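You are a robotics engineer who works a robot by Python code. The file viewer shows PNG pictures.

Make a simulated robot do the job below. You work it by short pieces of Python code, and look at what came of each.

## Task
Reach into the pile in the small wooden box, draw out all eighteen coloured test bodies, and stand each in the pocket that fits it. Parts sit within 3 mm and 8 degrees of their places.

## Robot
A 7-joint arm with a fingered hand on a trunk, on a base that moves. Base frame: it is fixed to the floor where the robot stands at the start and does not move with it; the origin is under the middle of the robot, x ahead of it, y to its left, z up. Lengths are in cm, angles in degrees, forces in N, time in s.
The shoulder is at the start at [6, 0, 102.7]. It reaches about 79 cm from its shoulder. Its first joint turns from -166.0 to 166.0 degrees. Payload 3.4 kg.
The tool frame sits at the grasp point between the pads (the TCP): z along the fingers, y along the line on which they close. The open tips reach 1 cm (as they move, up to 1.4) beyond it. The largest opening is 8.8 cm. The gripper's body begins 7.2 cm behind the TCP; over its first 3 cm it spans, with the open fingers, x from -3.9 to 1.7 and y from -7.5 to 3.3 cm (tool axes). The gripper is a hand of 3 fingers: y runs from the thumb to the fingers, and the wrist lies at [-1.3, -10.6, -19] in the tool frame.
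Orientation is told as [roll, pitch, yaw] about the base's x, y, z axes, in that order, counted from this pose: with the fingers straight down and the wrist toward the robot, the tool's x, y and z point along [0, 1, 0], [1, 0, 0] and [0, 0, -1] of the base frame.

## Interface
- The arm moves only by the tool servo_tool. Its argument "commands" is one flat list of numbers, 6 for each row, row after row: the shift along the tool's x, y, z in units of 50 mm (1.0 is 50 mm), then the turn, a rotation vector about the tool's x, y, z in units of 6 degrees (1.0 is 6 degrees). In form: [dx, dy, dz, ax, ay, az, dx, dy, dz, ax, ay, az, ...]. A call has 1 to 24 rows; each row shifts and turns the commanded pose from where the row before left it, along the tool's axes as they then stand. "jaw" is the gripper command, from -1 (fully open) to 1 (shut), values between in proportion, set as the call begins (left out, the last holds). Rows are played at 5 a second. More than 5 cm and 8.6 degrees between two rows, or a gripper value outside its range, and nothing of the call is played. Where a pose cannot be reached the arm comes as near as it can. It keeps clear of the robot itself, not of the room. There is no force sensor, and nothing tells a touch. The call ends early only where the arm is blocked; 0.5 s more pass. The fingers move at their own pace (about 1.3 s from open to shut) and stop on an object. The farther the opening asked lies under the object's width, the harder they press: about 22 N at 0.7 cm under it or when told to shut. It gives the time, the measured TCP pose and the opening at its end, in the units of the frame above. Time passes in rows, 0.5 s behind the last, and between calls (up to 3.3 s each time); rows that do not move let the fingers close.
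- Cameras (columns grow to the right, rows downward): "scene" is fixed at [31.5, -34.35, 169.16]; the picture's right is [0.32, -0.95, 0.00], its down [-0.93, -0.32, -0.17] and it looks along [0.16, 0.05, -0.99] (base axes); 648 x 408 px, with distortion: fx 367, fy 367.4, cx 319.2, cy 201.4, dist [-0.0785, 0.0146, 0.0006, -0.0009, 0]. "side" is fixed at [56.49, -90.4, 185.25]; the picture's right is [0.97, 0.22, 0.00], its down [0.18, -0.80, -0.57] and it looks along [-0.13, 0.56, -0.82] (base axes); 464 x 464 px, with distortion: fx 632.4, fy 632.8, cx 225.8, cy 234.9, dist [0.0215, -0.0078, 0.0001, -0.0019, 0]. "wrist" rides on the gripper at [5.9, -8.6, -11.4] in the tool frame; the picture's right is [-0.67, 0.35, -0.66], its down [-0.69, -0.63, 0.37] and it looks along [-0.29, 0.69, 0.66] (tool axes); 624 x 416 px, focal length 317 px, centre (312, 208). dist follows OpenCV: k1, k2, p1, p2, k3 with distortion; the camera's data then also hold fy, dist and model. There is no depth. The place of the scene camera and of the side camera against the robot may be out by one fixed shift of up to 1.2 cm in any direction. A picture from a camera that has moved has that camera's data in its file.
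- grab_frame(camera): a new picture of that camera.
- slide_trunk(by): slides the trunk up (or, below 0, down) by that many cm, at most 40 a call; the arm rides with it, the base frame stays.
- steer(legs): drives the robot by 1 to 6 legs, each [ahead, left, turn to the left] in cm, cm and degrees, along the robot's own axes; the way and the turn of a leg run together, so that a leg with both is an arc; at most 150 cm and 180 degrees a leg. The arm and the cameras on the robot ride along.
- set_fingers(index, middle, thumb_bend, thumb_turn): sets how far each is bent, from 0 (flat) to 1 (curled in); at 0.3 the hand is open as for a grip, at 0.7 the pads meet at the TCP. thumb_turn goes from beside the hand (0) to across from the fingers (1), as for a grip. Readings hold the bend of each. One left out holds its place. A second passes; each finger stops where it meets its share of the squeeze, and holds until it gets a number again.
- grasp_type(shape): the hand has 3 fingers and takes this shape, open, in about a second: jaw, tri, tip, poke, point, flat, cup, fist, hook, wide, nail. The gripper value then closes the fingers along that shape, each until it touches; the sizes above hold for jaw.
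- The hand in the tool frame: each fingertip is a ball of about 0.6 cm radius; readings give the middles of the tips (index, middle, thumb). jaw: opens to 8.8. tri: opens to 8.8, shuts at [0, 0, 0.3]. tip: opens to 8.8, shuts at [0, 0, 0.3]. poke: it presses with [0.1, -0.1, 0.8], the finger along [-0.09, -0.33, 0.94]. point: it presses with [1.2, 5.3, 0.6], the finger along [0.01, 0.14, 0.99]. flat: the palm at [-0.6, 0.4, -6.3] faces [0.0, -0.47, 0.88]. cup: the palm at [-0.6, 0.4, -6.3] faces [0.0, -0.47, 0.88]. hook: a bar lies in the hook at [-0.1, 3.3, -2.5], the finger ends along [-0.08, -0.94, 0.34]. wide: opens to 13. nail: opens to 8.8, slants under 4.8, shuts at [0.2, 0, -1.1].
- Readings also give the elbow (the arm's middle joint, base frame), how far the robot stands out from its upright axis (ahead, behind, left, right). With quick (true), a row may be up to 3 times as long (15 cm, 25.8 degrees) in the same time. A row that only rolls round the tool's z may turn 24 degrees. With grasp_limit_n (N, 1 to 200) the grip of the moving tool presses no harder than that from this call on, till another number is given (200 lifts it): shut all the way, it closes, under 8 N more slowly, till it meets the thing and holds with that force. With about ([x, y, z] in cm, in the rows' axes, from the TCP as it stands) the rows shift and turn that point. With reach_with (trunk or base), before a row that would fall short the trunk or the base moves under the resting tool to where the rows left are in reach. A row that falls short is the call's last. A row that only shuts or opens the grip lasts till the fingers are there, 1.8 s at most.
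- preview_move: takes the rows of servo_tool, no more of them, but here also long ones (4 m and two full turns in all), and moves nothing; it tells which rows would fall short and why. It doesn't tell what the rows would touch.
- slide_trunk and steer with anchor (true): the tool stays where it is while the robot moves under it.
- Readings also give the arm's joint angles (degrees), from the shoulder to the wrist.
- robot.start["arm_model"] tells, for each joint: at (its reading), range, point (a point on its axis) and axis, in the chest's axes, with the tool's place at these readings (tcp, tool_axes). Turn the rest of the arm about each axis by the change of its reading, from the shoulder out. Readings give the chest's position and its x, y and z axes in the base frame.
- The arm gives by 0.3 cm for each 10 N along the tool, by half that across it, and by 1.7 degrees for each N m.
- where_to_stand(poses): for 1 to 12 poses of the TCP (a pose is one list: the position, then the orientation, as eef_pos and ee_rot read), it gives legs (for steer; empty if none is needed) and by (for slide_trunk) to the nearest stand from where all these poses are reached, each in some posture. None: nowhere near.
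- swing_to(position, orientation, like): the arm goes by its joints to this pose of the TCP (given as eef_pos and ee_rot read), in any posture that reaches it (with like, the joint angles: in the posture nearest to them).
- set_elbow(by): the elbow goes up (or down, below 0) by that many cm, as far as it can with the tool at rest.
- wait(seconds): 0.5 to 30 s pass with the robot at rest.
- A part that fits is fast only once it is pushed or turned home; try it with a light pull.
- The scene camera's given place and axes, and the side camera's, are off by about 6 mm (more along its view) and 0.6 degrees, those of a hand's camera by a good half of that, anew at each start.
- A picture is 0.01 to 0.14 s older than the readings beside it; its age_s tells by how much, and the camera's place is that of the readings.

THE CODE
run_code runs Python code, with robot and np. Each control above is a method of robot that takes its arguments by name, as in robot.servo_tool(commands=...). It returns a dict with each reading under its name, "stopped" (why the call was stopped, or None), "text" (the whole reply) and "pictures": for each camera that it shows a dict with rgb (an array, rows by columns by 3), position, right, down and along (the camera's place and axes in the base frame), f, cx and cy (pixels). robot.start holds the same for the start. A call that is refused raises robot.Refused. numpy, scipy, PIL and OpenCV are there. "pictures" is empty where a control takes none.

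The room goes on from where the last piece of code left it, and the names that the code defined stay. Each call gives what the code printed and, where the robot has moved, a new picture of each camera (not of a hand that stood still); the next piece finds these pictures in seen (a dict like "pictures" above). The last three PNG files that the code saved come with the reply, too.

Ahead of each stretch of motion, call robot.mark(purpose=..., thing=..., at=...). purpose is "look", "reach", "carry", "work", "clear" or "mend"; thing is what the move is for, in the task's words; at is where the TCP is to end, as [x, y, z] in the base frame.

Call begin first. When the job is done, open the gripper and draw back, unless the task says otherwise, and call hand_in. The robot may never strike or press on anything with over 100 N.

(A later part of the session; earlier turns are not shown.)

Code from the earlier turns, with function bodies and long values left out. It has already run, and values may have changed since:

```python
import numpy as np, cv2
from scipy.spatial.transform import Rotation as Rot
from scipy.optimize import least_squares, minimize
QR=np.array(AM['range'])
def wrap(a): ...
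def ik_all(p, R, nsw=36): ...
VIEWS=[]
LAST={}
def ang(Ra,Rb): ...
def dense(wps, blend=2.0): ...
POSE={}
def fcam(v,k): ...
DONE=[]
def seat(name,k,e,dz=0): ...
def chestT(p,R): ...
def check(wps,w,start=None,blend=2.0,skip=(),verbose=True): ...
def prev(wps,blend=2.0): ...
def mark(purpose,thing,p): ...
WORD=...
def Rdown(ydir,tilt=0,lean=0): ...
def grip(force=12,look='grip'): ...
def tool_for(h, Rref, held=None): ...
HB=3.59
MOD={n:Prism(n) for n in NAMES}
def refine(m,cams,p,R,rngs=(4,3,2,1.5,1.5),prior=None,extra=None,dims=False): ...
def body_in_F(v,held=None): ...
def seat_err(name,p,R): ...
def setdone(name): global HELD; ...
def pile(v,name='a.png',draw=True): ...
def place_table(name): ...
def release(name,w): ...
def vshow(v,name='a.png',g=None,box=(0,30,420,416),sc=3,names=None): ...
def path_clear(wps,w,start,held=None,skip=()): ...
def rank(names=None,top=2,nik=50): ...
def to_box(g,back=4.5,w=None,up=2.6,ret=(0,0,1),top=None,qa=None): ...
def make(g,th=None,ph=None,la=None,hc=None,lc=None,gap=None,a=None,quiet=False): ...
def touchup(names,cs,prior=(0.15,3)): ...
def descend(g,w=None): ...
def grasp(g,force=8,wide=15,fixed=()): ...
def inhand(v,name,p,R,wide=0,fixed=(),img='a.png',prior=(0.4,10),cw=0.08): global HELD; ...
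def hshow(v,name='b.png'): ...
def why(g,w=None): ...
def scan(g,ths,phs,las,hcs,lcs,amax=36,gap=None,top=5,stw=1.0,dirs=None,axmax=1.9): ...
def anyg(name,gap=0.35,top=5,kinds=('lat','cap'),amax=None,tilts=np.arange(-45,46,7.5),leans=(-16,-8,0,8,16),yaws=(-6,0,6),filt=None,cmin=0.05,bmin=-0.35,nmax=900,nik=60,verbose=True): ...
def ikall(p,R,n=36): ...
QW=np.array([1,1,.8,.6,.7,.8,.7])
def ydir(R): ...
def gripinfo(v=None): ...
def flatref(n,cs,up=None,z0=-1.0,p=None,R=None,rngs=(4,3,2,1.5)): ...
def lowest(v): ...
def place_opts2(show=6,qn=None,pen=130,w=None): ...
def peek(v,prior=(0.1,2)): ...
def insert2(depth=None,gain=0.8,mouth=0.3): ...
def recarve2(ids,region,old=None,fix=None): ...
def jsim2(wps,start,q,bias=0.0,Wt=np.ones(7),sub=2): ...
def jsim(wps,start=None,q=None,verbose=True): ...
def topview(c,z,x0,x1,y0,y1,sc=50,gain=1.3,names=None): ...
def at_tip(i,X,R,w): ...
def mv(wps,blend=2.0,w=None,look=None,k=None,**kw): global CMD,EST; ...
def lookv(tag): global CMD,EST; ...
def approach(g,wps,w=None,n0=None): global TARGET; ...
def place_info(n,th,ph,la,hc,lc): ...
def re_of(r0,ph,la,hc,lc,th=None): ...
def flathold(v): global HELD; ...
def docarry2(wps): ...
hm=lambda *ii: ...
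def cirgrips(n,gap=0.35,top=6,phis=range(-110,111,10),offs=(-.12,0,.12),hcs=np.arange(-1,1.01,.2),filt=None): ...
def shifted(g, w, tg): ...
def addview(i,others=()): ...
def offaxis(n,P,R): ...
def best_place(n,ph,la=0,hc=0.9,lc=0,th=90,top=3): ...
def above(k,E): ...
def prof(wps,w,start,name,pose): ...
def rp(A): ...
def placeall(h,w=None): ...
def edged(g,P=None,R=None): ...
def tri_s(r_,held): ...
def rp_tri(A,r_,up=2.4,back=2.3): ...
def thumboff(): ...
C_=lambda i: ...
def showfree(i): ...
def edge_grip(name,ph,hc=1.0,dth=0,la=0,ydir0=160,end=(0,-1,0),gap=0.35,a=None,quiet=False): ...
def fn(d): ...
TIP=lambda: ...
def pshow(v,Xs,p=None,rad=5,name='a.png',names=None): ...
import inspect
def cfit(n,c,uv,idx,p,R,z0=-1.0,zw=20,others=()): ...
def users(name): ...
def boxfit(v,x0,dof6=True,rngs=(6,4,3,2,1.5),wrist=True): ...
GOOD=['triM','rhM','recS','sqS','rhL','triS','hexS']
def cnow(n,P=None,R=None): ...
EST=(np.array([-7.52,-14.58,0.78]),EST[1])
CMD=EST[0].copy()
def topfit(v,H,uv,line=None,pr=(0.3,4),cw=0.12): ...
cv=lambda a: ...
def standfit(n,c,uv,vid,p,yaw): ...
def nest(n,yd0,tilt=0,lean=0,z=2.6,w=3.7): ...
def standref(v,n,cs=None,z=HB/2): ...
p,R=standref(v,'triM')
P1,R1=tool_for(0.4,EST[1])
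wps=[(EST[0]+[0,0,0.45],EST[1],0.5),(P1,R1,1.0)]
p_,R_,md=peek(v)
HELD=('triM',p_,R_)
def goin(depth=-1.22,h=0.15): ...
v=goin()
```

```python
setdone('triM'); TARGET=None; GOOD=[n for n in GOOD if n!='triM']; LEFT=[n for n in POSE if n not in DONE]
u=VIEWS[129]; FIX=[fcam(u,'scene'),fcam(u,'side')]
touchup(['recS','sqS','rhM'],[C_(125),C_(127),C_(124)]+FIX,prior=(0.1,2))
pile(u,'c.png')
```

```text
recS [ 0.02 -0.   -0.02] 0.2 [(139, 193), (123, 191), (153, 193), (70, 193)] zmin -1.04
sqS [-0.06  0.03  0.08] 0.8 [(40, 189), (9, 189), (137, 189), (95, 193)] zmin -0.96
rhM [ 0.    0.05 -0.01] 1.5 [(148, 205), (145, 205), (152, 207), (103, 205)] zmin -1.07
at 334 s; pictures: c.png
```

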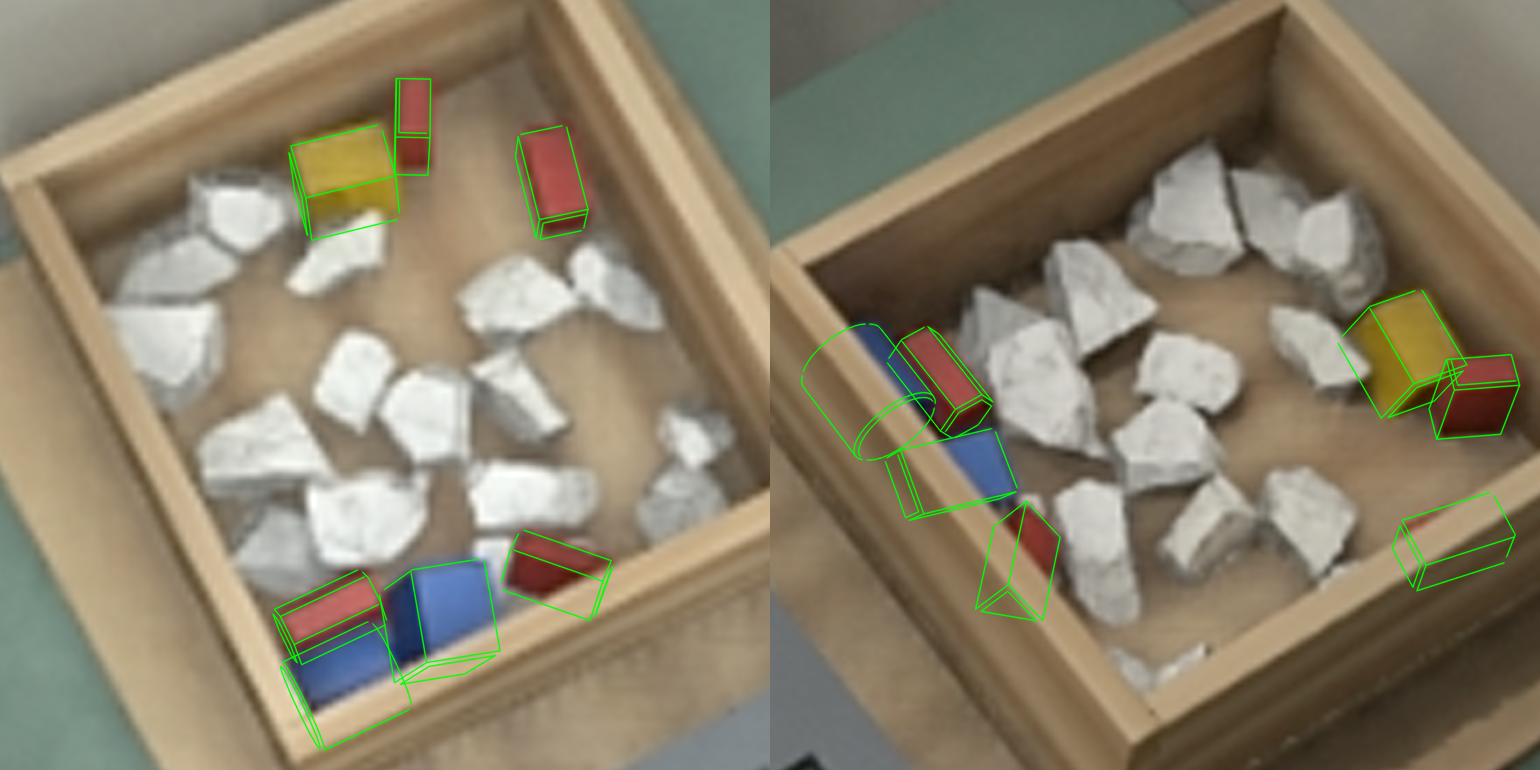

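```python
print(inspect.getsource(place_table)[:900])
flatref('sqS',[C_(125),C_(127),C_(124)]+FIX,rngs=(2,1.5,1.2)); flatref('rhM',[C_(125),C_(127),C_(124)]+FIX,rngs=(2,1.5,1.2))
rank(['recS','sqS','rhM','rhL','hexS','cirL'],top=3)
for n in ['sqS','rhM','recS']: anyg(n,top=3)
```

```text
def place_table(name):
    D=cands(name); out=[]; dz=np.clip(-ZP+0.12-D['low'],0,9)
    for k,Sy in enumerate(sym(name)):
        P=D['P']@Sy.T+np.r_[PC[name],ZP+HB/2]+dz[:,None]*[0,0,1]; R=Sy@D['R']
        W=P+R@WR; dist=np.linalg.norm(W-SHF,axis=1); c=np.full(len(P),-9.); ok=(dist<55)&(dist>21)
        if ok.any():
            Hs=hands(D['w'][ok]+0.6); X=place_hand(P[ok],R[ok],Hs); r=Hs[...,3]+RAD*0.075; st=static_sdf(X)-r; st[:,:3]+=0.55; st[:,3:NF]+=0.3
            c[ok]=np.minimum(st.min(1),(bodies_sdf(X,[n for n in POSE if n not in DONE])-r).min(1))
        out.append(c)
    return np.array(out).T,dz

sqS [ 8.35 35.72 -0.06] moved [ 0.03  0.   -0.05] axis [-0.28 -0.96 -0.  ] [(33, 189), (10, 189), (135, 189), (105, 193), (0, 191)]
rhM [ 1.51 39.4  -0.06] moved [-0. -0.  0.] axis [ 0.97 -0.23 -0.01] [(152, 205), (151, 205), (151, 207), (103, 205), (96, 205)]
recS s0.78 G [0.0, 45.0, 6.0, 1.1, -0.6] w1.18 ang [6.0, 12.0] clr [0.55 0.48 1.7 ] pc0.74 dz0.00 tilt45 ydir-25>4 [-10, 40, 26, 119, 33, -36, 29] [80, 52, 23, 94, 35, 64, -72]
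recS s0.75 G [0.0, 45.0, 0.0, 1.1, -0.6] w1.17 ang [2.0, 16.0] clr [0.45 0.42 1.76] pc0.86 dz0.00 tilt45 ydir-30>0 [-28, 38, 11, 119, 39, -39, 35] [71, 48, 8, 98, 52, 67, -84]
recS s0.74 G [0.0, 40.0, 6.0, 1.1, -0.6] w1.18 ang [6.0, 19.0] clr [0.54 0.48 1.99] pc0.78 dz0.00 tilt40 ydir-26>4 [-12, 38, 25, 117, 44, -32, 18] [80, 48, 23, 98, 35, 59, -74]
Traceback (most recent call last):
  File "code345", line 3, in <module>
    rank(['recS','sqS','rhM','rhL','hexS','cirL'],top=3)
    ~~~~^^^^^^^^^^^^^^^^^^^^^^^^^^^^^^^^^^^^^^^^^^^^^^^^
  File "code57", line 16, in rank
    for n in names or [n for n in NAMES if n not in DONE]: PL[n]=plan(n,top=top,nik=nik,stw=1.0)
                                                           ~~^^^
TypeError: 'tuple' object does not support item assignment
at 334 s; pictures: none, as the robot has not moved
```

```python
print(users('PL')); PL={}
rank(['recS','sqS','rhM','rhL','hexS','cirL'],top=3)
AG={n:anyg(n,top=3) for n in ['sqS','rhM','triS']}
```

```text
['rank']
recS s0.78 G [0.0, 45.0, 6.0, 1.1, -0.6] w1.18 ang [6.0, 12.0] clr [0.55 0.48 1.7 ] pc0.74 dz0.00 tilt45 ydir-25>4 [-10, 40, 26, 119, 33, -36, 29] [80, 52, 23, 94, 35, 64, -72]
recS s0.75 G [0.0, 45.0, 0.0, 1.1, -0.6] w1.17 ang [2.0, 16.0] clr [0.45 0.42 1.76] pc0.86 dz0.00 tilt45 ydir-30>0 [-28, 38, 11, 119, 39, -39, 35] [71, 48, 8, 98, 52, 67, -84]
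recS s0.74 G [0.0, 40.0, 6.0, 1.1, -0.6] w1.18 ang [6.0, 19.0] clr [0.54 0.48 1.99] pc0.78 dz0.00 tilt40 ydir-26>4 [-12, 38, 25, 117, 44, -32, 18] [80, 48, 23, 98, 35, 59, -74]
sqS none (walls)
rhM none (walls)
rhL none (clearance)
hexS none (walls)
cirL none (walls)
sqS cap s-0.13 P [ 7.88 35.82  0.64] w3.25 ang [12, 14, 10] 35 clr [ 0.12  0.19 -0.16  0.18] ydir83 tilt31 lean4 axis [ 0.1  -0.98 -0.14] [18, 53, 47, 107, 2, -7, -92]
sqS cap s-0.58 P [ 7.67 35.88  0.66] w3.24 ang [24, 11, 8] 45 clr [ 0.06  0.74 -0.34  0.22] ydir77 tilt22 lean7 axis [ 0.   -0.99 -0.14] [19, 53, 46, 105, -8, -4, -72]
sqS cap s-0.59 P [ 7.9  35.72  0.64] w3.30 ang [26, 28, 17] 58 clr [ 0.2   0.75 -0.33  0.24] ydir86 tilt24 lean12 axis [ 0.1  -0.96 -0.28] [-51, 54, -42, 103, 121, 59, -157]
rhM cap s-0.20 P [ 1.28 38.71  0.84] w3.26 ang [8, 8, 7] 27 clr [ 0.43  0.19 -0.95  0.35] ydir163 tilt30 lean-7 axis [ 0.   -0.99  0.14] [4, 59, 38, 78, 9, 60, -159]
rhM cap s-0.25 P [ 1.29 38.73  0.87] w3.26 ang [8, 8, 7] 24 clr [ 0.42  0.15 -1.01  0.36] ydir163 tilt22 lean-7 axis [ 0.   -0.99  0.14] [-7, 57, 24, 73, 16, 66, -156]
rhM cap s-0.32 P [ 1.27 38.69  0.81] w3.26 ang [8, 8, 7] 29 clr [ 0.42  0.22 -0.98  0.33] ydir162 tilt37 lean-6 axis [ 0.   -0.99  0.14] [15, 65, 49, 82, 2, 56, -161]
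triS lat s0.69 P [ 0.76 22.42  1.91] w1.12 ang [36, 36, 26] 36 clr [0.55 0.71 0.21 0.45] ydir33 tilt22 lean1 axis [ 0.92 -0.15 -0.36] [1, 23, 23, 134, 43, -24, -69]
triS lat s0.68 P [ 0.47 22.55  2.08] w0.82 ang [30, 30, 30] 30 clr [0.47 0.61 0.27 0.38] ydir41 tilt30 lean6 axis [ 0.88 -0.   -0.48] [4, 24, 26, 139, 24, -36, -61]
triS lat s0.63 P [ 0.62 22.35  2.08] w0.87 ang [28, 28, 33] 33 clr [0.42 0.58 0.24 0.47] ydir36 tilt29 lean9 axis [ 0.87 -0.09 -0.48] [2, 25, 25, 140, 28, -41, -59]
at 334 s; pictures: none, as the robot has not moved
```

```python
keepP=POSE['recS']; POSE['recS']=seat('recS',0,1); DONE.append('recS')
for x in (-6.2,-5,-1.5,0,8):
    r_=tri_stage('triS',x,ph=45,lean=28,la=0)
placeall(r_)
DONE.remove('recS'); POSE['recS']=keepP
g=PL['recS'][0]; GS_=scan(g,[0],[35,40,45],[0,3,6],[0.9,1.1],[-0.6,-0.4,-0.2,0,0.2,0.4,0.6],gap=0.4,top=6)
```

```text
triS G [92.   45.    0.    1.   -0.06] w1.92 ang [2. 2. 0.] axial [1.43 0.45 1.08] ydir 90 [-0.62  0.47 -0.62] static tips 0.53 links 1.13@20 far 1.34@70 bodies -0.40@6 [([67, 63, 1, 82, -123, -96, -10], 21), ([63, 64, -5, 82, -119, -99, -11], 24)]
triS G [92.   45.    0.    1.   -0.06] w1.92 ang [2. 2. 0.] axial [1.43 0.45 1.08] ydir 90 [-0.62  0.47 -0.62] static tips 0.53 links 1.13@20 far 1.34@70 bodies 0.28@5 [([66, 64, 1, 80, -122, -96, -9], 23), ([62, 64, -4, 80, -118, -98, -10], 26)]
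triS G [92.   45.    0.    1.   -0.06] w1.92 ang [2. 2. 0.] axial [1.43 0.45 1.08] ydir 90 [-0.62  0.47 -0.62] static tips 0.53 links 1.13@20 far 1.34@70 bodies 2.25@9 [([63, 67, 2, 74, -120, -95, -4], 30), ([60, 67, -3, 74, -115, -97, -6], 30)]
triS G [92.   45.    0.    1.   -0.06] w1.92 ang [2. 2. 0.] axial [1.43 0.45 1.08] ydir 90 [-0.62  0.47 -0.62] static tips 0.53 links 1.13@20 far 1.34@70 bodies 2.57@1 [([59, 68, -2, 71, -115, -96, -4], 33), ([62, 68, 3, 71, -119, -94, -2], 34)]
triS G [92.   45.    0.    1.   -0.06] w1.92 ang [2. 2. 0.] axial [1.43 0.45 1.08] ydir 90 [-0.62  0.47 -0.62] static tips 0.53 links 1.13@20 far 1.34@70 bodies 0.58@5 [([52, 79, -1, 49, -109, -95, 9], 57), ([54, 79, 4, 49, -114, -94, 10], 59)]
   k 0 ydir 92 tips 0.38 links 1.09 far 3.80 bodies 0.69@6 []
   k 1 ydir -148 tips 0.38 links 1.09 far 1.70 bodies 0.11@12 [([-11, 51, -3, 92, -49, 75, -156], 2), ([-11, 51, -3, 92, 131, -75, 24], 2)]
   k 2 ydir -28 tips 0.38 links 1.09 far 3.80 bodies 0.09@12 [([39, 35, 2, 126, 115, 45, -101], 1), ([39, 35, 2, 126, -65, -45, 79], 1)]
1.55 self 0.32 G [ 0.  45.   3.   1.1 -0.6] w1.17 ang [3. 3. 3.] axial [1.49 0.5  1.22] margin +x-x+z-z [0.6 0.4 0.8 0.4] clr [0.48 0.48 1.73] dz0.00 tips z [2.25 1.26 1.98]
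1.55 self 0.32 G [ 0.  40.   3.   1.1 -0.6] w1.17 ang [3. 5. 3.] axial [1.44 0.55 1.22] margin +x-x+z-z [0.7 0.3 0.8 0.3] clr [0.46 0.48 1.99] dz0.00 tips z [2.21 1.31 1.97]
1.54 self 0.32 G [ 0.  45.   3.   0.9 -0.6] w1.17 ang [3. 3. 3.] axial [1.29 0.3  1.02] margin +x-x+z-z [0.8 0.4 0.8 0.4] clr [0.48 0.28 1.58] dz0.00 tips z [2.05 1.06 1.78]
1.54 self 0.27 G [ 0.  40.   6.   0.9 -0.6] w1.18 ang [6. 6. 6.] axial [1.19 0.3  1.07] margin +x-x+z-z [0.8 0.3 0.8 0.4] clr [0.52 0.34 1.84] dz0.00 tips z [1.96 1.06 1.82]
1.54 self 0.28 G [ 0.  40.   6.   1.1 -0.6] w1.18 ang [6. 6. 6.] axial [1.39 0.5  1.27] margin +x-x+z-z [0.7 0.3 0.8 0.4] clr [0.52 0.54 1.98] dz0.00 tips z [2.16 1.26 2.02]
1.54 self 0.28 G [ 0.  45.   6.   0.9 -0.6] w1.18 ang [6. 6. 6.] axial [1.24 0.26 1.07] margin +x-x+z-z [0.8 0.4 0.8 0.4] clr [0.53 0.34 1.56] dz0.00 tips z [2.01 1.02 1.82]
at 334 s; pictures: none, as the robot has not moved
```

```python
g=make(GS_[1],ph=40,la=5,hc=1.0,lc=-0.45,gap=0.45); why(g); placeall(g)
qs,cq=ikall(g['P'],g['R'],72); q=np.array(LAST['joint angles'])
for j in np.argsort(cq+0.3*np.linalg.norm((qs-q)*QW,axis=1))[:5]: print(qs[j].round().astype(int).tolist(),round(cq[j]))
g['qa']=qs[np.argmin(cq+0.3*np.linalg.norm((qs-q)*QW,axis=1))]
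Wr=3.0; W=g['w']+2*g['gap']
for w_ in (2.6,3.0,3.4): print(w_,end=' '); check([(EST[0]+[0,0,2.6],EST[1])],w_)
wps=to_box(g,w=Wr)
```

```text
G [ 0.   40.    5.    1.   -0.45] w1.17 ang [5. 5. 5.] axial [1.31 0.42 1.15] margin +x-x+z-z [0.8 0.5 0.8 0.6] clr [0.34 0.42 2.05] dz0.00 tips z [2.08 1.18 1.91]
   static 0.34 back 0.0 sphere 2 [ 2.97 40.27  1.94];   bodies 0.42 back 0.0 sphere 2 [ 2.97 40.27  1.94];   self 0.37 back 0.6 sphere 2 [ 2.81 39.92  2.39];   stones 2.05 back 0.0 sphere 12 [ 6.74 35.25  3.18]; a [-0.27 -0.58  0.76]
   k 0 ydir 3 tips 0.32 links 1.05 far 3.80 bodies 3.80@68 [([63, 45, 2, 99, 51, 66, -84], 1), ([63, 45, 2, 99, -129, -66, 96], 1)]
   k 1 ydir -177 tips 0.32 links 1.05 far 3.80 bodies 3.80@68 [([16, 41, 4, 108, -45, 71, -149], 2), ([16, 41, 4, 108, 135, -71, 31], 2)]
[-35, 36, 1, 117, -141, 26, -145] 0
[-35, 36, 1, 117, 39, -26, 35] 0
[-43, 36, -8, 117, -145, 23, -137] 5
[-28, 36, 9, 117, -138, 28, -152] 6
[-43, 36, -8, 117, 35, -23, 43] 5
2.6 {'static': '1.06@0/10 s0', 'bodies': '0.05@0/10 s2', 'stones': '13.34@0/10 s1'}
3.0 {'static': '1.06@0/10 s0', 'bodies': '0.25@0/10 s2', 'stones': '13.27@0/10 s1'}
3.4 {'static': '1.05@0/10 s0', 'bodies': '0.45@0/10 s2', 'stones': '13.20@0/10 s1'}
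transit up,d4,pw (25, 10, 0.7) clear 1.9 len 33 zmax 16.2
{'static': '1.03@0/150 s0', 'bodies': '0.25@0/150 s2', 'stones': '3.36@149/150 s11'}
jsim step 62 travel [295, 144, 293, 20, 146, 120, 183] end [-104, 95, -85, 124, -48, -51, -172] margin 0 |q6|min 13 arm clr 2.0 elbow [-42.  37.  21.]
every row is in reach
at 334 s; pictures: scene, wrist, side
```

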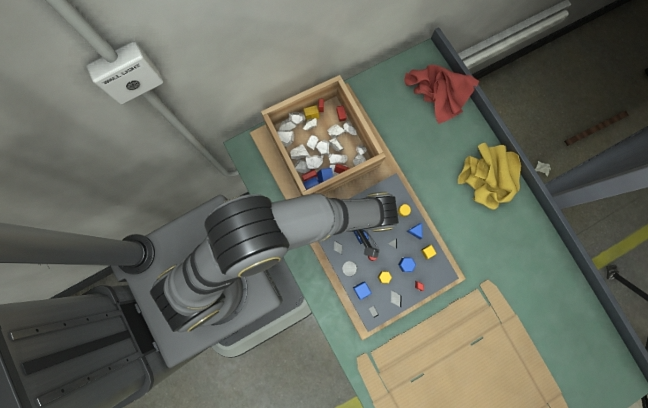

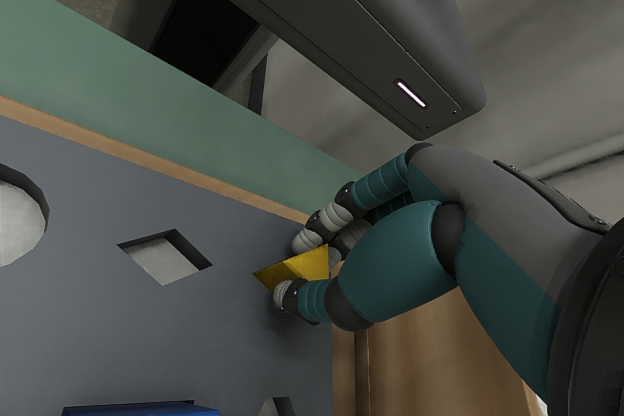

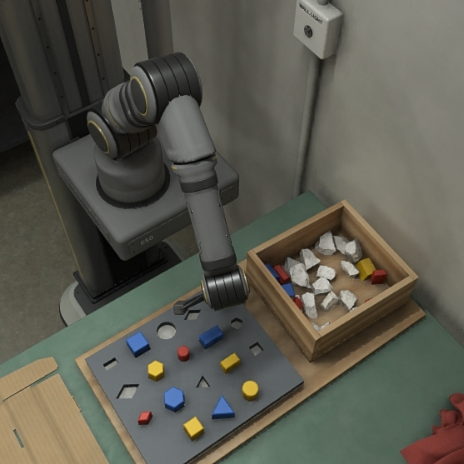

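```python
g['qa']=qs[np.linalg.norm(qs-np.array([-35,36,1,117,39,-26,35]),axis=1).argmin()]
wps=to_box(g,w=Wr); print(len(dense([EST]+wps)[0])); print(np.round(jsim(wps,verbose=False)[1][::3]).astype(int))
```

```text
transit up,d4,pw (30, 10, 0.7) clear 1.7 len 59 zmax 31.6
{'static': '1.03@0/160 s0', 'bodies': '0.25@0/160 s2', 'stones': '3.36@159/160 s11'}
jsim step 45 travel [146, 86, 140, 20, 226, 56, 49] end [13, 38, 50, 124, 49, -40, 2] margin 5 |q6|min 31 arm clr 2.0 elbow [-20.   9.  42.]
every row is in reach
33
[[  -5   32  -12  111 -158  -72    8]
 [  -6   21  -13  114 -152  -75   10]
 [  -3    7   -6  119 -134  -69   12]
 [  40   -1   41  123 -111  -64   13]
 [  43   -6   47  126  -85  -61   16]
 [  44   -8   52  127  -63  -55   20]
 [  40   -4   54  128  -42  -45   22]
 [  53    6   75  127  -15  -34   11]
 [  36   14   64  127   15  -31   -1]
 [  23   21   56  126   40  -32   -5]
 [  15   29   52  125   58  -33   -3]]
at 334 s; pictures: scene, wrist, side
```

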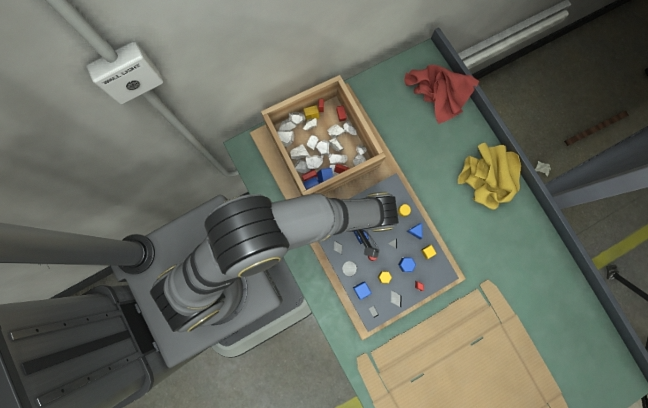

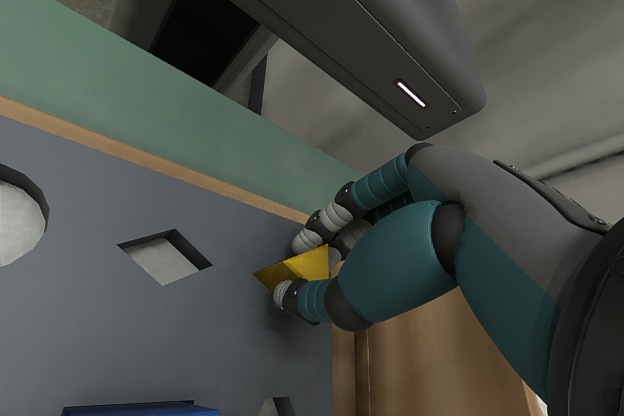

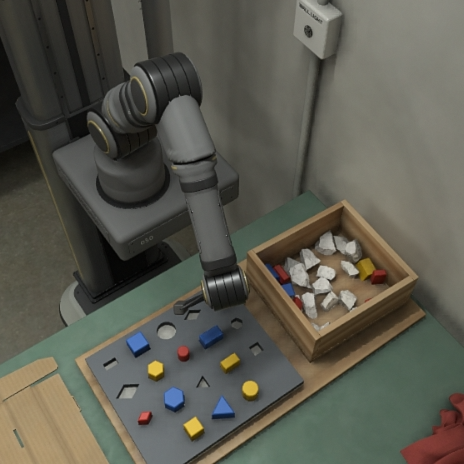

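```python
def ytl(R):
    # ydir, tilt, lean of Rdown
    best=None
    for yd in (ydir(R),):
        o=least_squares(lambda x:Rot.from_matrix(Rdown(*x)@R.T).as_rotvec(),[yd,0,0]); return o.x
def quiet(f,*a,**k):
    import io,contextlib
    with contextlib.redirect_stdout(io.StringIO()): return f(*a,**k)
def ytransit(A,Bp,q0,qb,w,turn=None,held=None,need=1.5,N=260,seed=0,n=8,top=1):
    a,b=ytl(A[1]),ytl(Bp[1]); d=wrap(b[0]-a[0]); 
    if turn is not None and np.sign(d)!=turn: d+=360*turn
    b[0]=a[0]+d; rs=np.random.default_rng(seed); s=np.linspace(0,1,n+1)[1:]; sn=np.sin(np.pi*s); out=[]
    def mk(x):
        sp=s**np.exp(x[0]); sr=s**np.exp(x[1]); P=A[0]+sp[:,None]*(Bp[0]-A[0])+sn[:,None]*[x[2],x[3],0]+np.sin(np.pi*s**np.exp(x[7]))[:,None]*[0,0,abs(x[4])]; E=a+sr[:,None]*(b-a)+sn[:,None]*[0,x[5],x[6]]
        return [(p_,Rdown(*e_)) for p_,e_ in zip(P[:-1],E[:-1])]+[(Bp[0],Bp[1])]
    def cost(x):
        wp=mk(x); c,P=path_clear(wp,w,A,held); lim=np.minimum(need,np.minimum(c[0],c[-1])*0.9); L=np.linalg.norm(np.diff(P,axis=0),axis=1).sum(); k=60*np.clip(lim-c,0,9).max()+10*np.clip(need-c[3:-3],0,9).max()
        if k>40: return 500+k,wp,None
        q=q0; Q=[q]
        for p_,R_ in wp:
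            a_,b_,c_,Rc=chestT(p_,R_); qs,el=ik_all(a_,b_,90)
            if not len(qs): return 900,wp,None
            q=qs[np.linalg.norm(qs-q,axis=1).argmin()]; Q.append(q)
        Q=np.array(Q); dq=np.abs(np.diff(Q,axis=0)); mg=np.minimum(Q-QR[:,0],QR[:,1]-Q)[1:].min(); rot=sum(ang(u_[1],v_[1]) for u_,v_ in zip([A]+wp[:-1],wp))
        return k+L*0.6+rot*0.1+dq.max()*0.3+dq[:,:3].sum()*0.06+np.linalg.norm(Q[-1]-qb)*0.15+np.clip(12-mg,0,99)*1.5+np.clip(15-np.abs(Q[:,5]).min(),0,99)*(np.sign(q0[5])==np.sign(qb[5])),wp,Q
    sd=np.array([.3,.3,4,4,4,15,10,.3]); best=[(cost(x),x) for x in [np.array([0,0,0,0,u_,0,0,0.]) for u_ in (0,3,6,10)]]
    for it in range(N):
        best.sort(key=lambda o:o[0][0]); best=best[:5]; x=best[rs.integers(len(best))][1]+rs.normal(0,1,8)*sd*rs.choice([1,.5,.2]); best.append((cost(x),x))
    (c,wp,Q),x=min(best,key=lambda o:o[0][0]); print('ytransit cost %.0f'%c,x.round(1),'zmax %.1f'%max(p_[2] for p_,_ in wp),None if Q is None else Q[-1].round()); return wp
import time; t0=time.time()
p1=EST[0]+[0,0,2.6]; pre=g['P']+g['a']*4.5; tp=pre+g['a']*3
mid=ytransit((p1,EST[1]),(tp,g['R']),q,g['qa'],Wr,turn=-1); print(time.time()-t0)
wps=[(p1,EST[1],2.2)]+mid+[(pre,g['R'],3.0)]; check(wps,Wr); print(len(dense([EST]+wps)[0])); print(np.round(jsim(wps)[1][::3]).astype(int)); print(np.array([np.r_[w_[0],ytl(w_[1])] for w_ in wps]).round(1))
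```

```text
ytransit cost 62 [  0.3  -0.2   5.1   2.7   7.6   4.6 -20.8  -0.2] zmax 13.1 [-54.  21. -24. 129.  25. -17.  51.]
5.356020212173462
{'static': '1.03@0/135 s0', 'bodies': '0.25@0/135 s2', 'stones': '3.36@134/135 s11'}
28
jsim step 21 travel [65, 38, 51, 52, 193, 81, 113] end [-43, 26, -10, 124, 33, -21, 42] margin 5 |q6|min 19 arm clr 2.0 elbow [-27.  20.  45.]
[[  -5   32  -12  111 -158  -72    8]
 [  -3   29  -12  108 -156  -80   18]
 [   1   30   -9  103 -148  -85   38]
 [   5   30   -7  102 -137  -85   55]
 [   5   27   -8  106 -123  -78   68]
 [   6   21   -5  116 -108  -65   78]
 [   6   14    3  127  -88  -46   82]
 [  -1   12    8  134  -52  -28   73]
 [ -26   15   -1  132    7  -20   47]
 [ -43   26  -10  124   33  -21   42]]
[[ -9.8  11.6   4.3 151.6  -1.9   1.2]
 [ -7.2  13.9   8.5 119.7   7.3  -6.1]
 [ -4.5  16.8  11.2  94.8  14.6 -12.4]
 [ -2.   19.9  12.7  71.8  20.9 -16.4]
 [ -0.1  23.1  13.1  50.2  26.3 -17.5]
 [  1.2  26.1  12.6  29.4  30.7 -15.5]
 [  1.9  29.   11.3   9.2  34.4 -10.6]
 [  2.2  32.    9.7 -10.3  37.4  -3.5]
 [  2.4  34.9   7.8 -29.4  40.1   4.8]
 [  3.2  36.7   5.5 -29.4  40.1   4.8]]
at 334 s; pictures: none, as the robot has not moved
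```

```python
prev(wps); release('triM',3.1); v=approach(g,wps,w=W)
cs=[v['cam'],C_(125),C_(127),fcam(v,'side'),fcam(v,'scene')]; standref(v,'recS',cs,z=HB/2-1); g=make(g); vshow(v,'a.png',g=g,names=['sqS','recS','rhM'])
```

```text
every row is in reach
open 2.97 335.5
rows 2 t 336.5 at [-9.14 12.27  5.56] err [-0.12 -0.02  0.01] deg 0.31 w 2.94 q [-5, 29, -14, 108, -155, -80, 17]
rows 23 t 342.6 at [ 3.21 36.79  5.59] err [0.04 0.1  0.11] deg 0.35 w 2.1 q [-49, 27, -17, 125, 28, -20, 49]
loc n=174/194 F [ 2.98 36.9   5.65] vs reading [-0.19  0.12 -0.01] sd [0.02 0.01 0.02]
view 141 true-est [-0.19  0.21  0.16] true-CMD [-0.19  0.24  0.16]
[ 4.65 39.86  0.78] [0.02 0.03 0.02] 0.1 [(141, 193), (151, 193), (111, 191), (137, 193), (52, 193)]
G [ 0.   40.    5.    1.   -0.45] w1.17 ang [5. 5. 5.] axial [1.31 0.42 1.15] margin +x-x+z-z [0.8 0.5 0.8 0.6] clr [0.31 0.44 2.1 ] dz0.00 tips z [2.09 1.2  1.93]
at 343 s; pictures: scene, wrist, side, a.png
```

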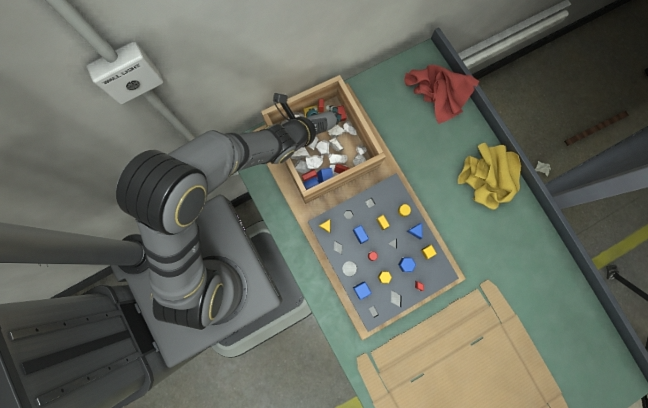

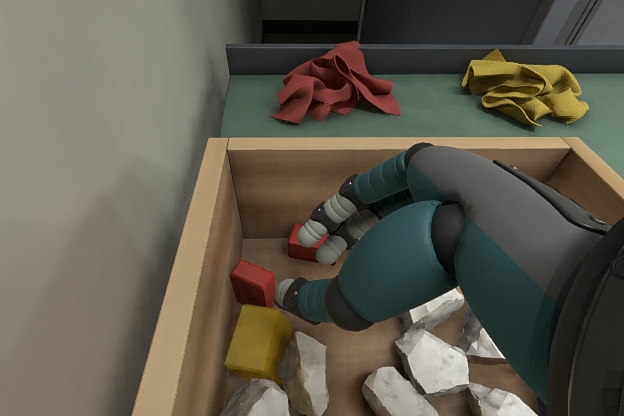

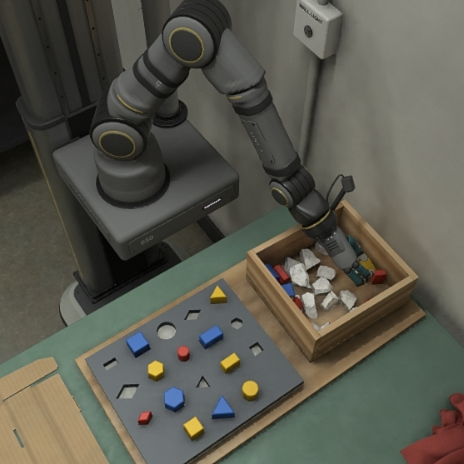

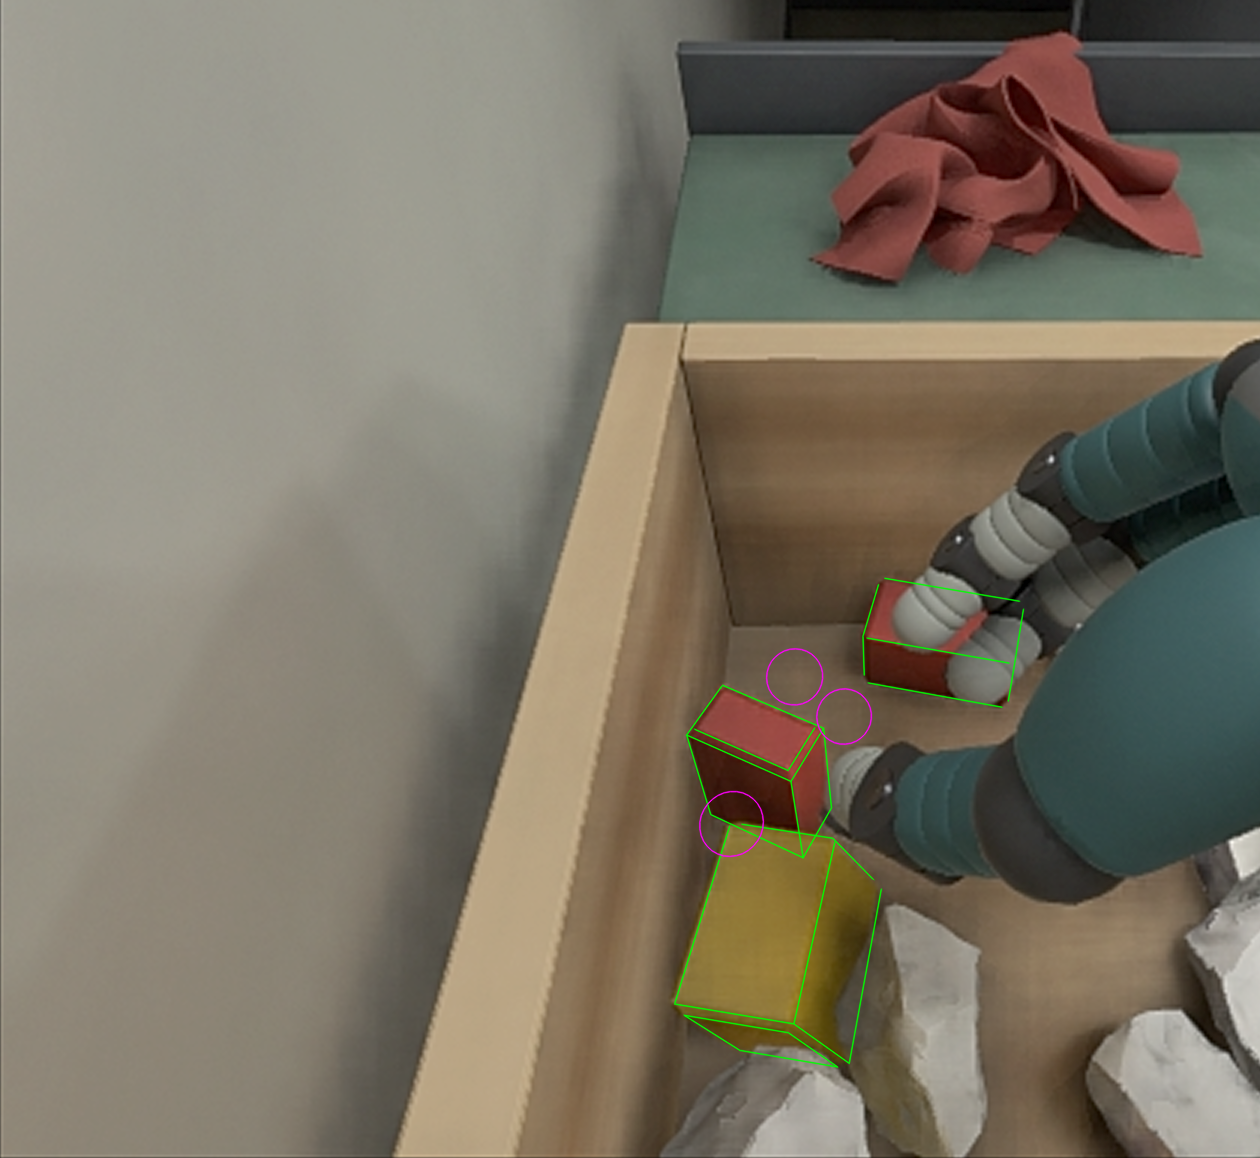

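```python
CMD=CMD+0.4*(EST[0]-CMD); v=descend(g)
```

```text
{'static': '0.31@19/20 s2', 'bodies': '0.44@19/20 s2', 'stones': '2.07@16/20 s12'}
rows 4 t 343.9 at [ 4.47 39.24  1.93] err [ 0.05 -0.12 -0.13] deg 0.43 w 2.1 q [-49, 37, -15, 117, 30, -22, 51]
loc n=110/127 F [ 4.36 39.41  2.19] vs reading [-0.12  0.21  0.13] sd [0.02 0.01 0.02]
view 142 true-est [-0.07  0.05  0.12] true-CMD [-0.1   0.1   0.15]
off plan [ 0.09 -0.09 -0.08] 0.1 deg
tips [[0.5, 1.58, 0.33], [-1.07, 1.54, 0.35], [-0.08, -1.63, 0.28]]
at 344 s; pictures: scene, wrist, side, a.png
```

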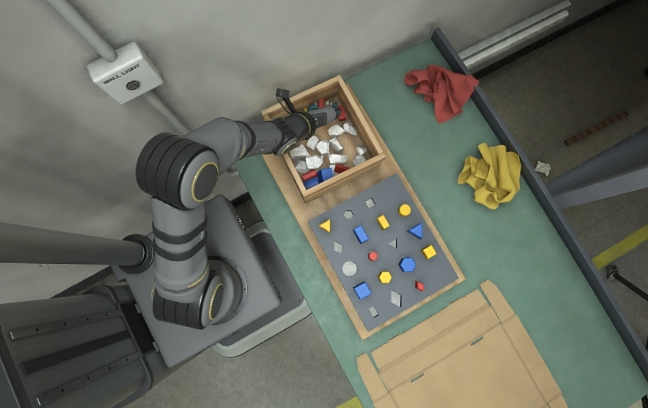

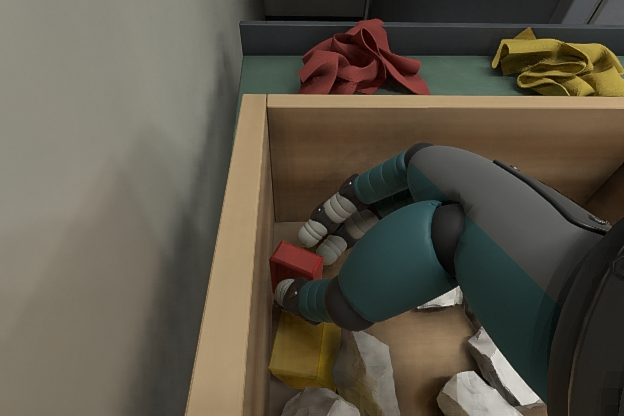

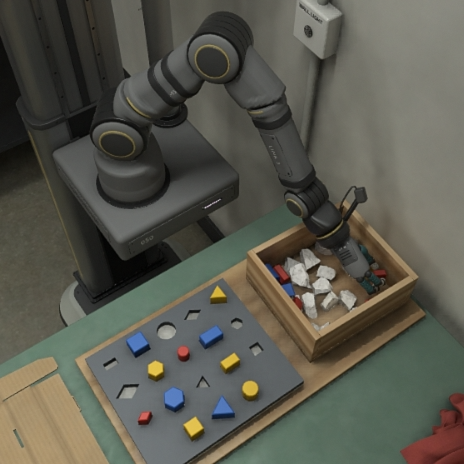

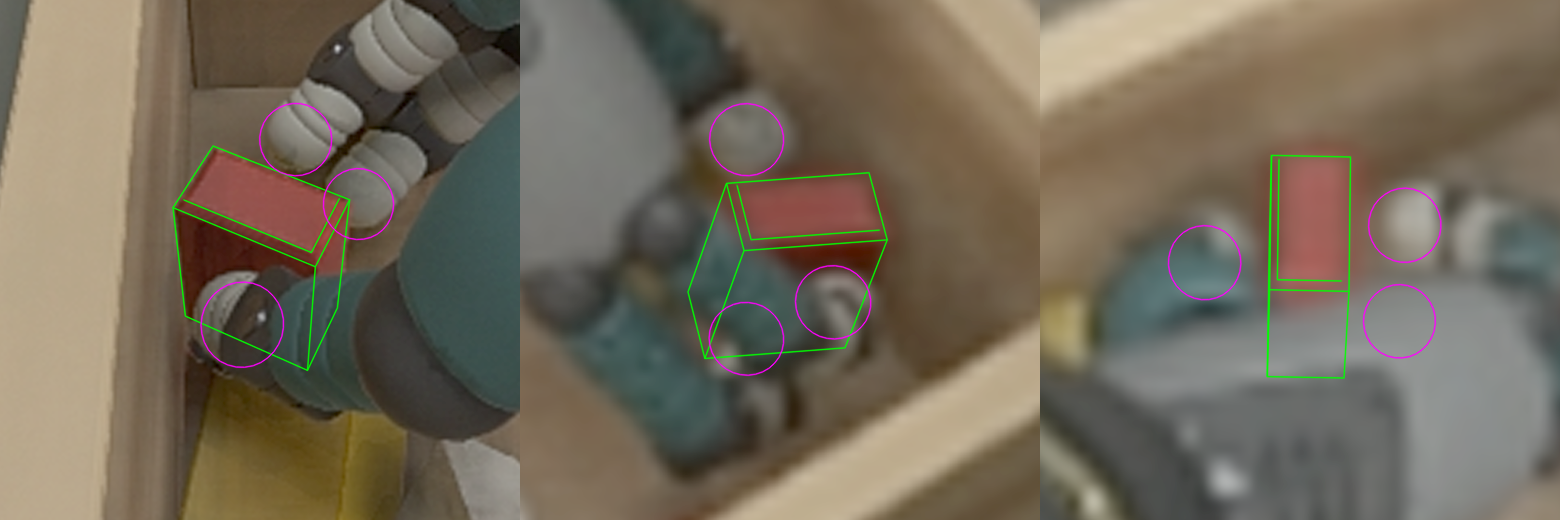

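```python
v=grasp(g,force=10,wide=5,fixed=('side','scene')); O=place_opts2(w=LAST['width']+1.2)
```

```text
grip t 345.2 w 0.97 [[0.46, 1.19, 0.33], [-0.93, 1.02, 0.21], [0.02, -0.9, 0.17]] [0.66, 0.66, 0.66, 1.0]
loc n=106/133 F [ 4.33 39.42  2.11] vs reading [-0.16  0.22  0.03] sd [0.02 0.01 0.02]
view 143 true-est [-0.03  0.01 -0.07] true-CMD [-0.13  0.11  0.08]
inhand [-0.46  0.27  1.33] shift [-0.03  0.09 -0.03] rot [4.26 0.52 3.37] [(108, 193), (31, 193), (36, 193)] gaps [-0.07 -0.06 -0.07]
tips in body [[1.14, 0.14, 1.44], [1.15, -0.95, 0.56], [-1.14, -0.41, 1.12]] axis in tool [ 0.64  0.03 -0.77] tips [[0.46, 1.19, 0.33], [-0.93, 1.02, 0.21], [0.02, -0.9, 0.17]]
k 0 cost 180 clr 1.70 (far 3.8 bodies 3.8) ydir 3 tilt 40 turn 30 [47, 47, -20, 101, -112, -77, 83]
k 1 cost 201 clr 1.70 (far 3.8 bodies 3.8) ydir -177 tilt 40 turn 151 [10, 44, -3, 102, 140, -75, 24]
depth -1.22
at 345 s; pictures: scene, wrist, side, a.png
```

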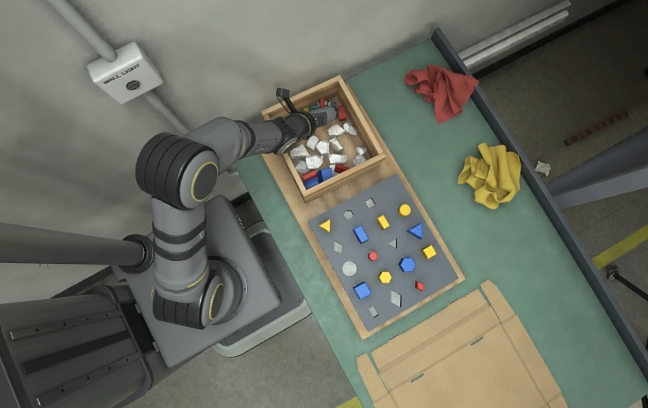

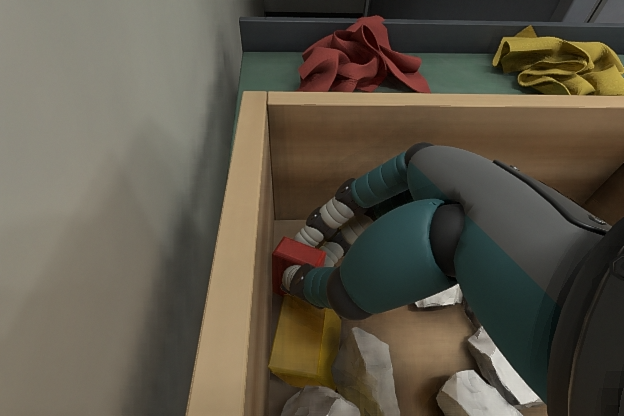

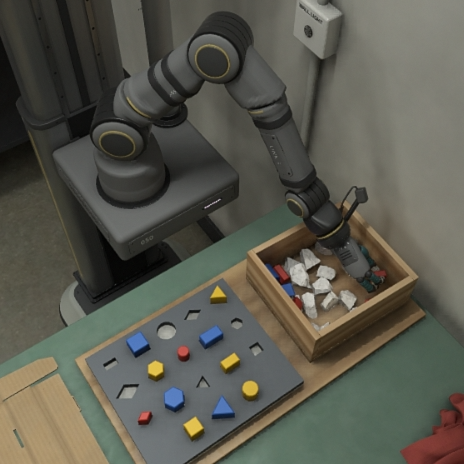

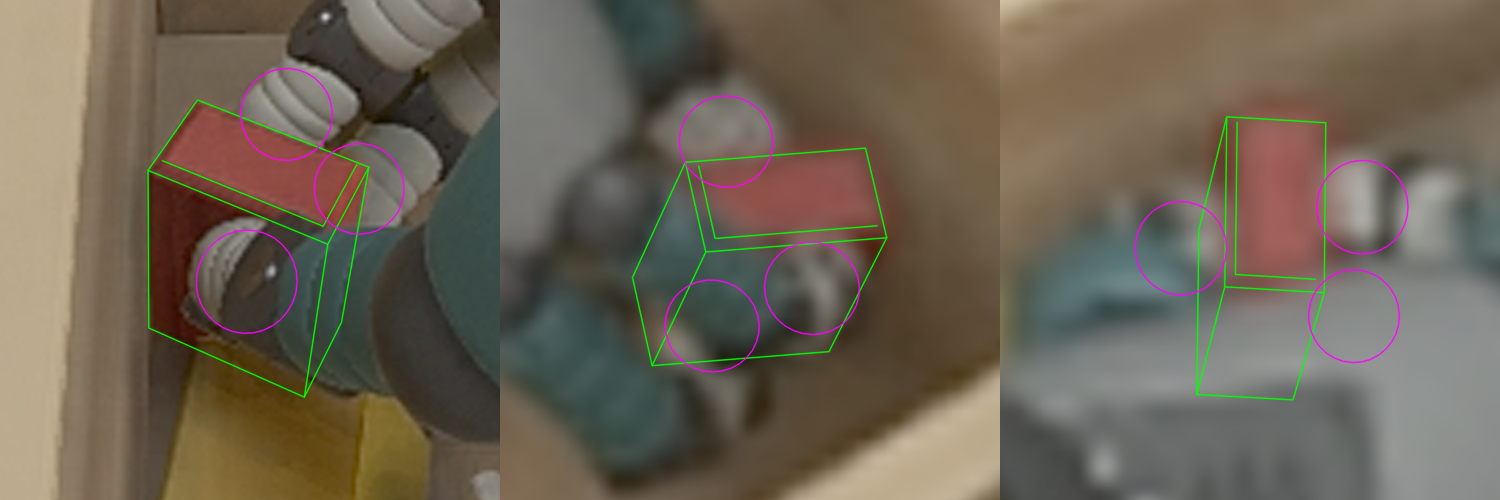

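```python
q=np.array(LAST['joint angles']); o=O[0]; Ph,Rh=tool_for(1.2,o['R']); a_=np.array([-0.15,-0.45,0.88]); p1=EST[0]+a_*1.2; p2=EST[0]+a_*4
for qb in (np.array([63,45,2,99,-129,-66,96.]),np.array([63,45,2,99,51,66,-84.])):
    mid=ytransit((p2,EST[1]),(Ph+[0,0,2.0],Rh),q,qb,LAST['width'],held=HELD,n=10)
    wps=[(p1,EST[1],1.5),(p2,EST[1],3.0)]+mid+[(Ph,Rh,2.0)]; check(wps,LAST['width']); print(len(dense([EST]+wps)[0])); print(np.round(jsim(wps)[1][::2]).astype(int).tolist()); globals()['WP%d'%(qb[5]>0)]=wps
```

```text
ytransit cost 63 [ 0.3  0.2  5.1 -2.2  7.8 11.   1.5  0.3] zmax 13.8 [  37.   43.  -33.  103. -108.  -85.   86.]
{'static': '0.54@0/90 s2', 'bodies': '0.59@0/90 s2', 'stones': '2.20@0/90 s12', 'held': [0.1, 1.0, 3.2, 3.2, 3.0, 3.1, 1.4, 2.8, 4.9, 8.1, 9.0, 9.0, 8.4, 7.0, 5.5, 2.3, 2.2, 1.2]}
19
jsim step 21 travel [94, 58, 45, 48, 142, 67, 88] end [39, 45, -29, 102, -108, -83, 84] margin 13 |q6|min 18 arm clr 2.0 elbow [-23.  -3.  39.]
[[-49, 37, -15, 117, 30, -21, 50], [-52, 30, -19, 121, 30, -18, 50], [-27, 21, -7, 129, -4, -23, 68], [-11, 15, -7, 133, -44, -30, 93], [2, 12, -12, 133, -73, -41, 107], [9, 14, -21, 129, -90, -54, 110], [18, 20, -26, 123, -100, -66, 106], [27, 30, -30, 115, -105, -76, 97], [37, 40, -30, 106, -109, -82, 88], [39, 45, -29, 102, -108, -83, 84]]
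ytransit cost 61 [ 0.6  0.2 10.  -3.6  8.8 -1.2  9.7 -0.5] zmax 14.5 [ 61.  38.  -3. 103.  56.  72. -88.]
{'static': '0.54@0/100 s2', 'bodies': '0.59@0/100 s2', 'stones': '2.20@0/100 s12', 'held': [0.1, 1.1, 2.4, 2.2, 2.7, 3.7, 3.8, 3.3, 2.6, 2.6, 5.5, 7.6, 6.9, 6.1, 3.2, 2.5, 2.1, 2.1, 2.2, 1.2]}
21
jsim step 25 travel [149, 48, 85, 39, 34, 79, 123] end [95, 48, 38, 102, 29, 56, -73] margin 26 |q6|min 1 arm clr 2.0 elbow [-38. -11.  38.]
[[-49, 37, -15, 117, 30, -21, 50], [-52, 30, -19, 121, 30, -18, 50], [-37, 20, -11, 118, 27, -6, 40], [10, 21, 26, 110, 29, 8, 16], [35, 26, 40, 108, 35, 17, -8], [52, 29, 46, 111, 41, 24, -28], [68, 31, 50, 115, 42, 30, -44], [81, 34, 50, 116, 39, 37, -55], [89, 38, 44, 113, 36, 46, -65], [94, 43, 39, 105, 31, 56, -71], [95, 48, 38, 102, 29, 56, -73]]
at 345 s; pictures: none, as the robot has not moved
```

```python
prev(WP0); v=docarry2(WP0)
```

```text
every row is in reach
rows 18 t 350.1 at [ -9.27 -12.25   4.16] err [ 0.35 -0.11 -0.14] deg 0.22 w 0.93 q [44, 44, -23, 102, -111, -79, 85]
loc n=580/602 F [ -9.37 -12.4    4.24] vs reading [-0.11 -0.15  0.06] sd [0.02 0.02 0.04]
view 144 true-est [-0.11 -0.15  0.08] true-CMD [ 0.18 -0.22 -0.03]
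peek shift [-0.01 -0.06 -0.03] rot [ 2.08 -1.05 -0.29] [(119, 193)] median px 0.24
recS foot off [ 0.25 -0.27] foot z 1.14 tilt 0.3 yaw 0.1
at 350 s; pictures: scene, wrist, side, b.png
```

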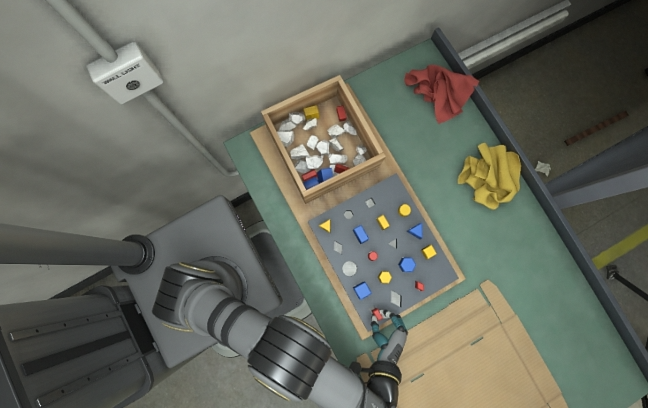

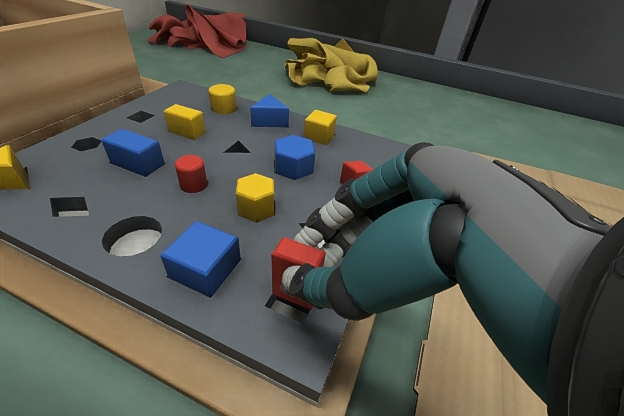

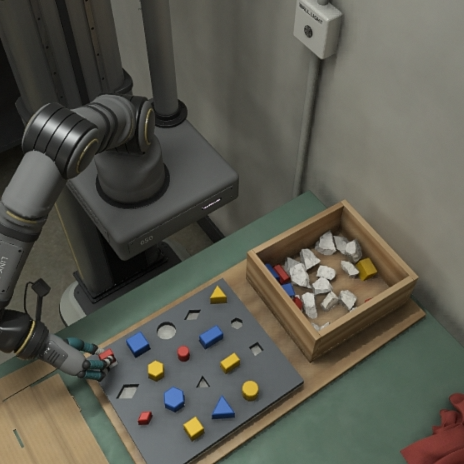

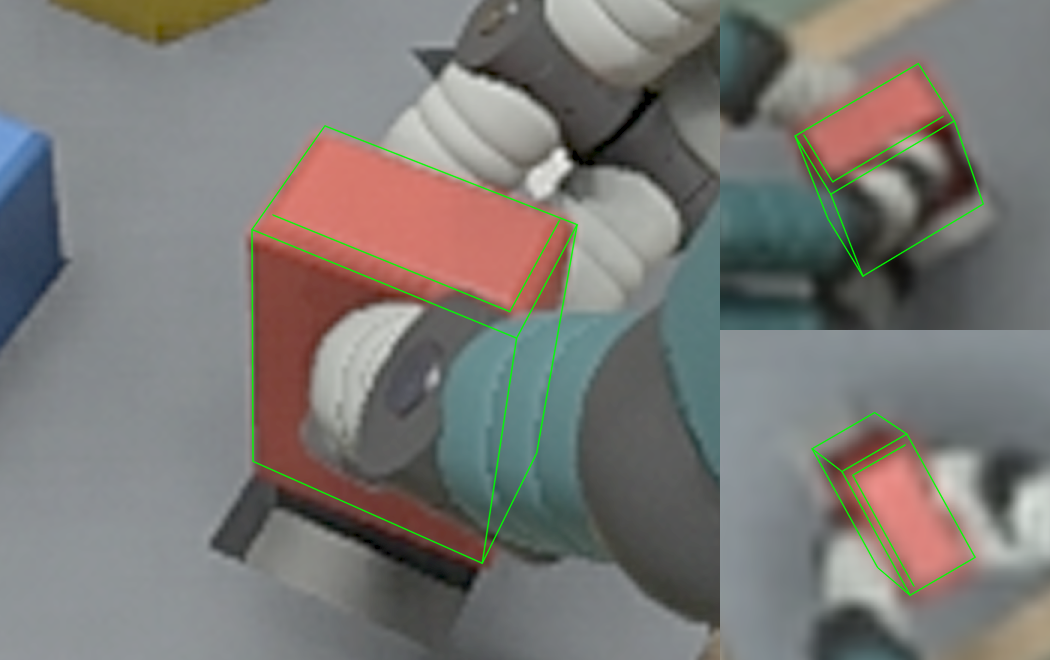

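```python
inhand(v,*HELD,fixed=('side','scene'),cw=0.15,prior=(0.2,4),img=None); seat_err('recS',*body_in_F(v)); peek(v); hshow(v)
```

```text
inhand [-0.45  0.19  1.28] shift [ 0.   -0.08 -0.05] rot [ 2.08 -1.05 -0.48] [(118, 193), (40, 193), (35, 193)] gaps [-0.15 -0.09  0.01]
recS foot off [ 0.14 -0.34] foot z 1.18 tilt 1.6 yaw 1.5
peek shift [-0.01  0.01  0.02] rot [0.05 0.01 0.09] [(119, 193)] median px 0.09
at 350 s; pictures: b.png
```

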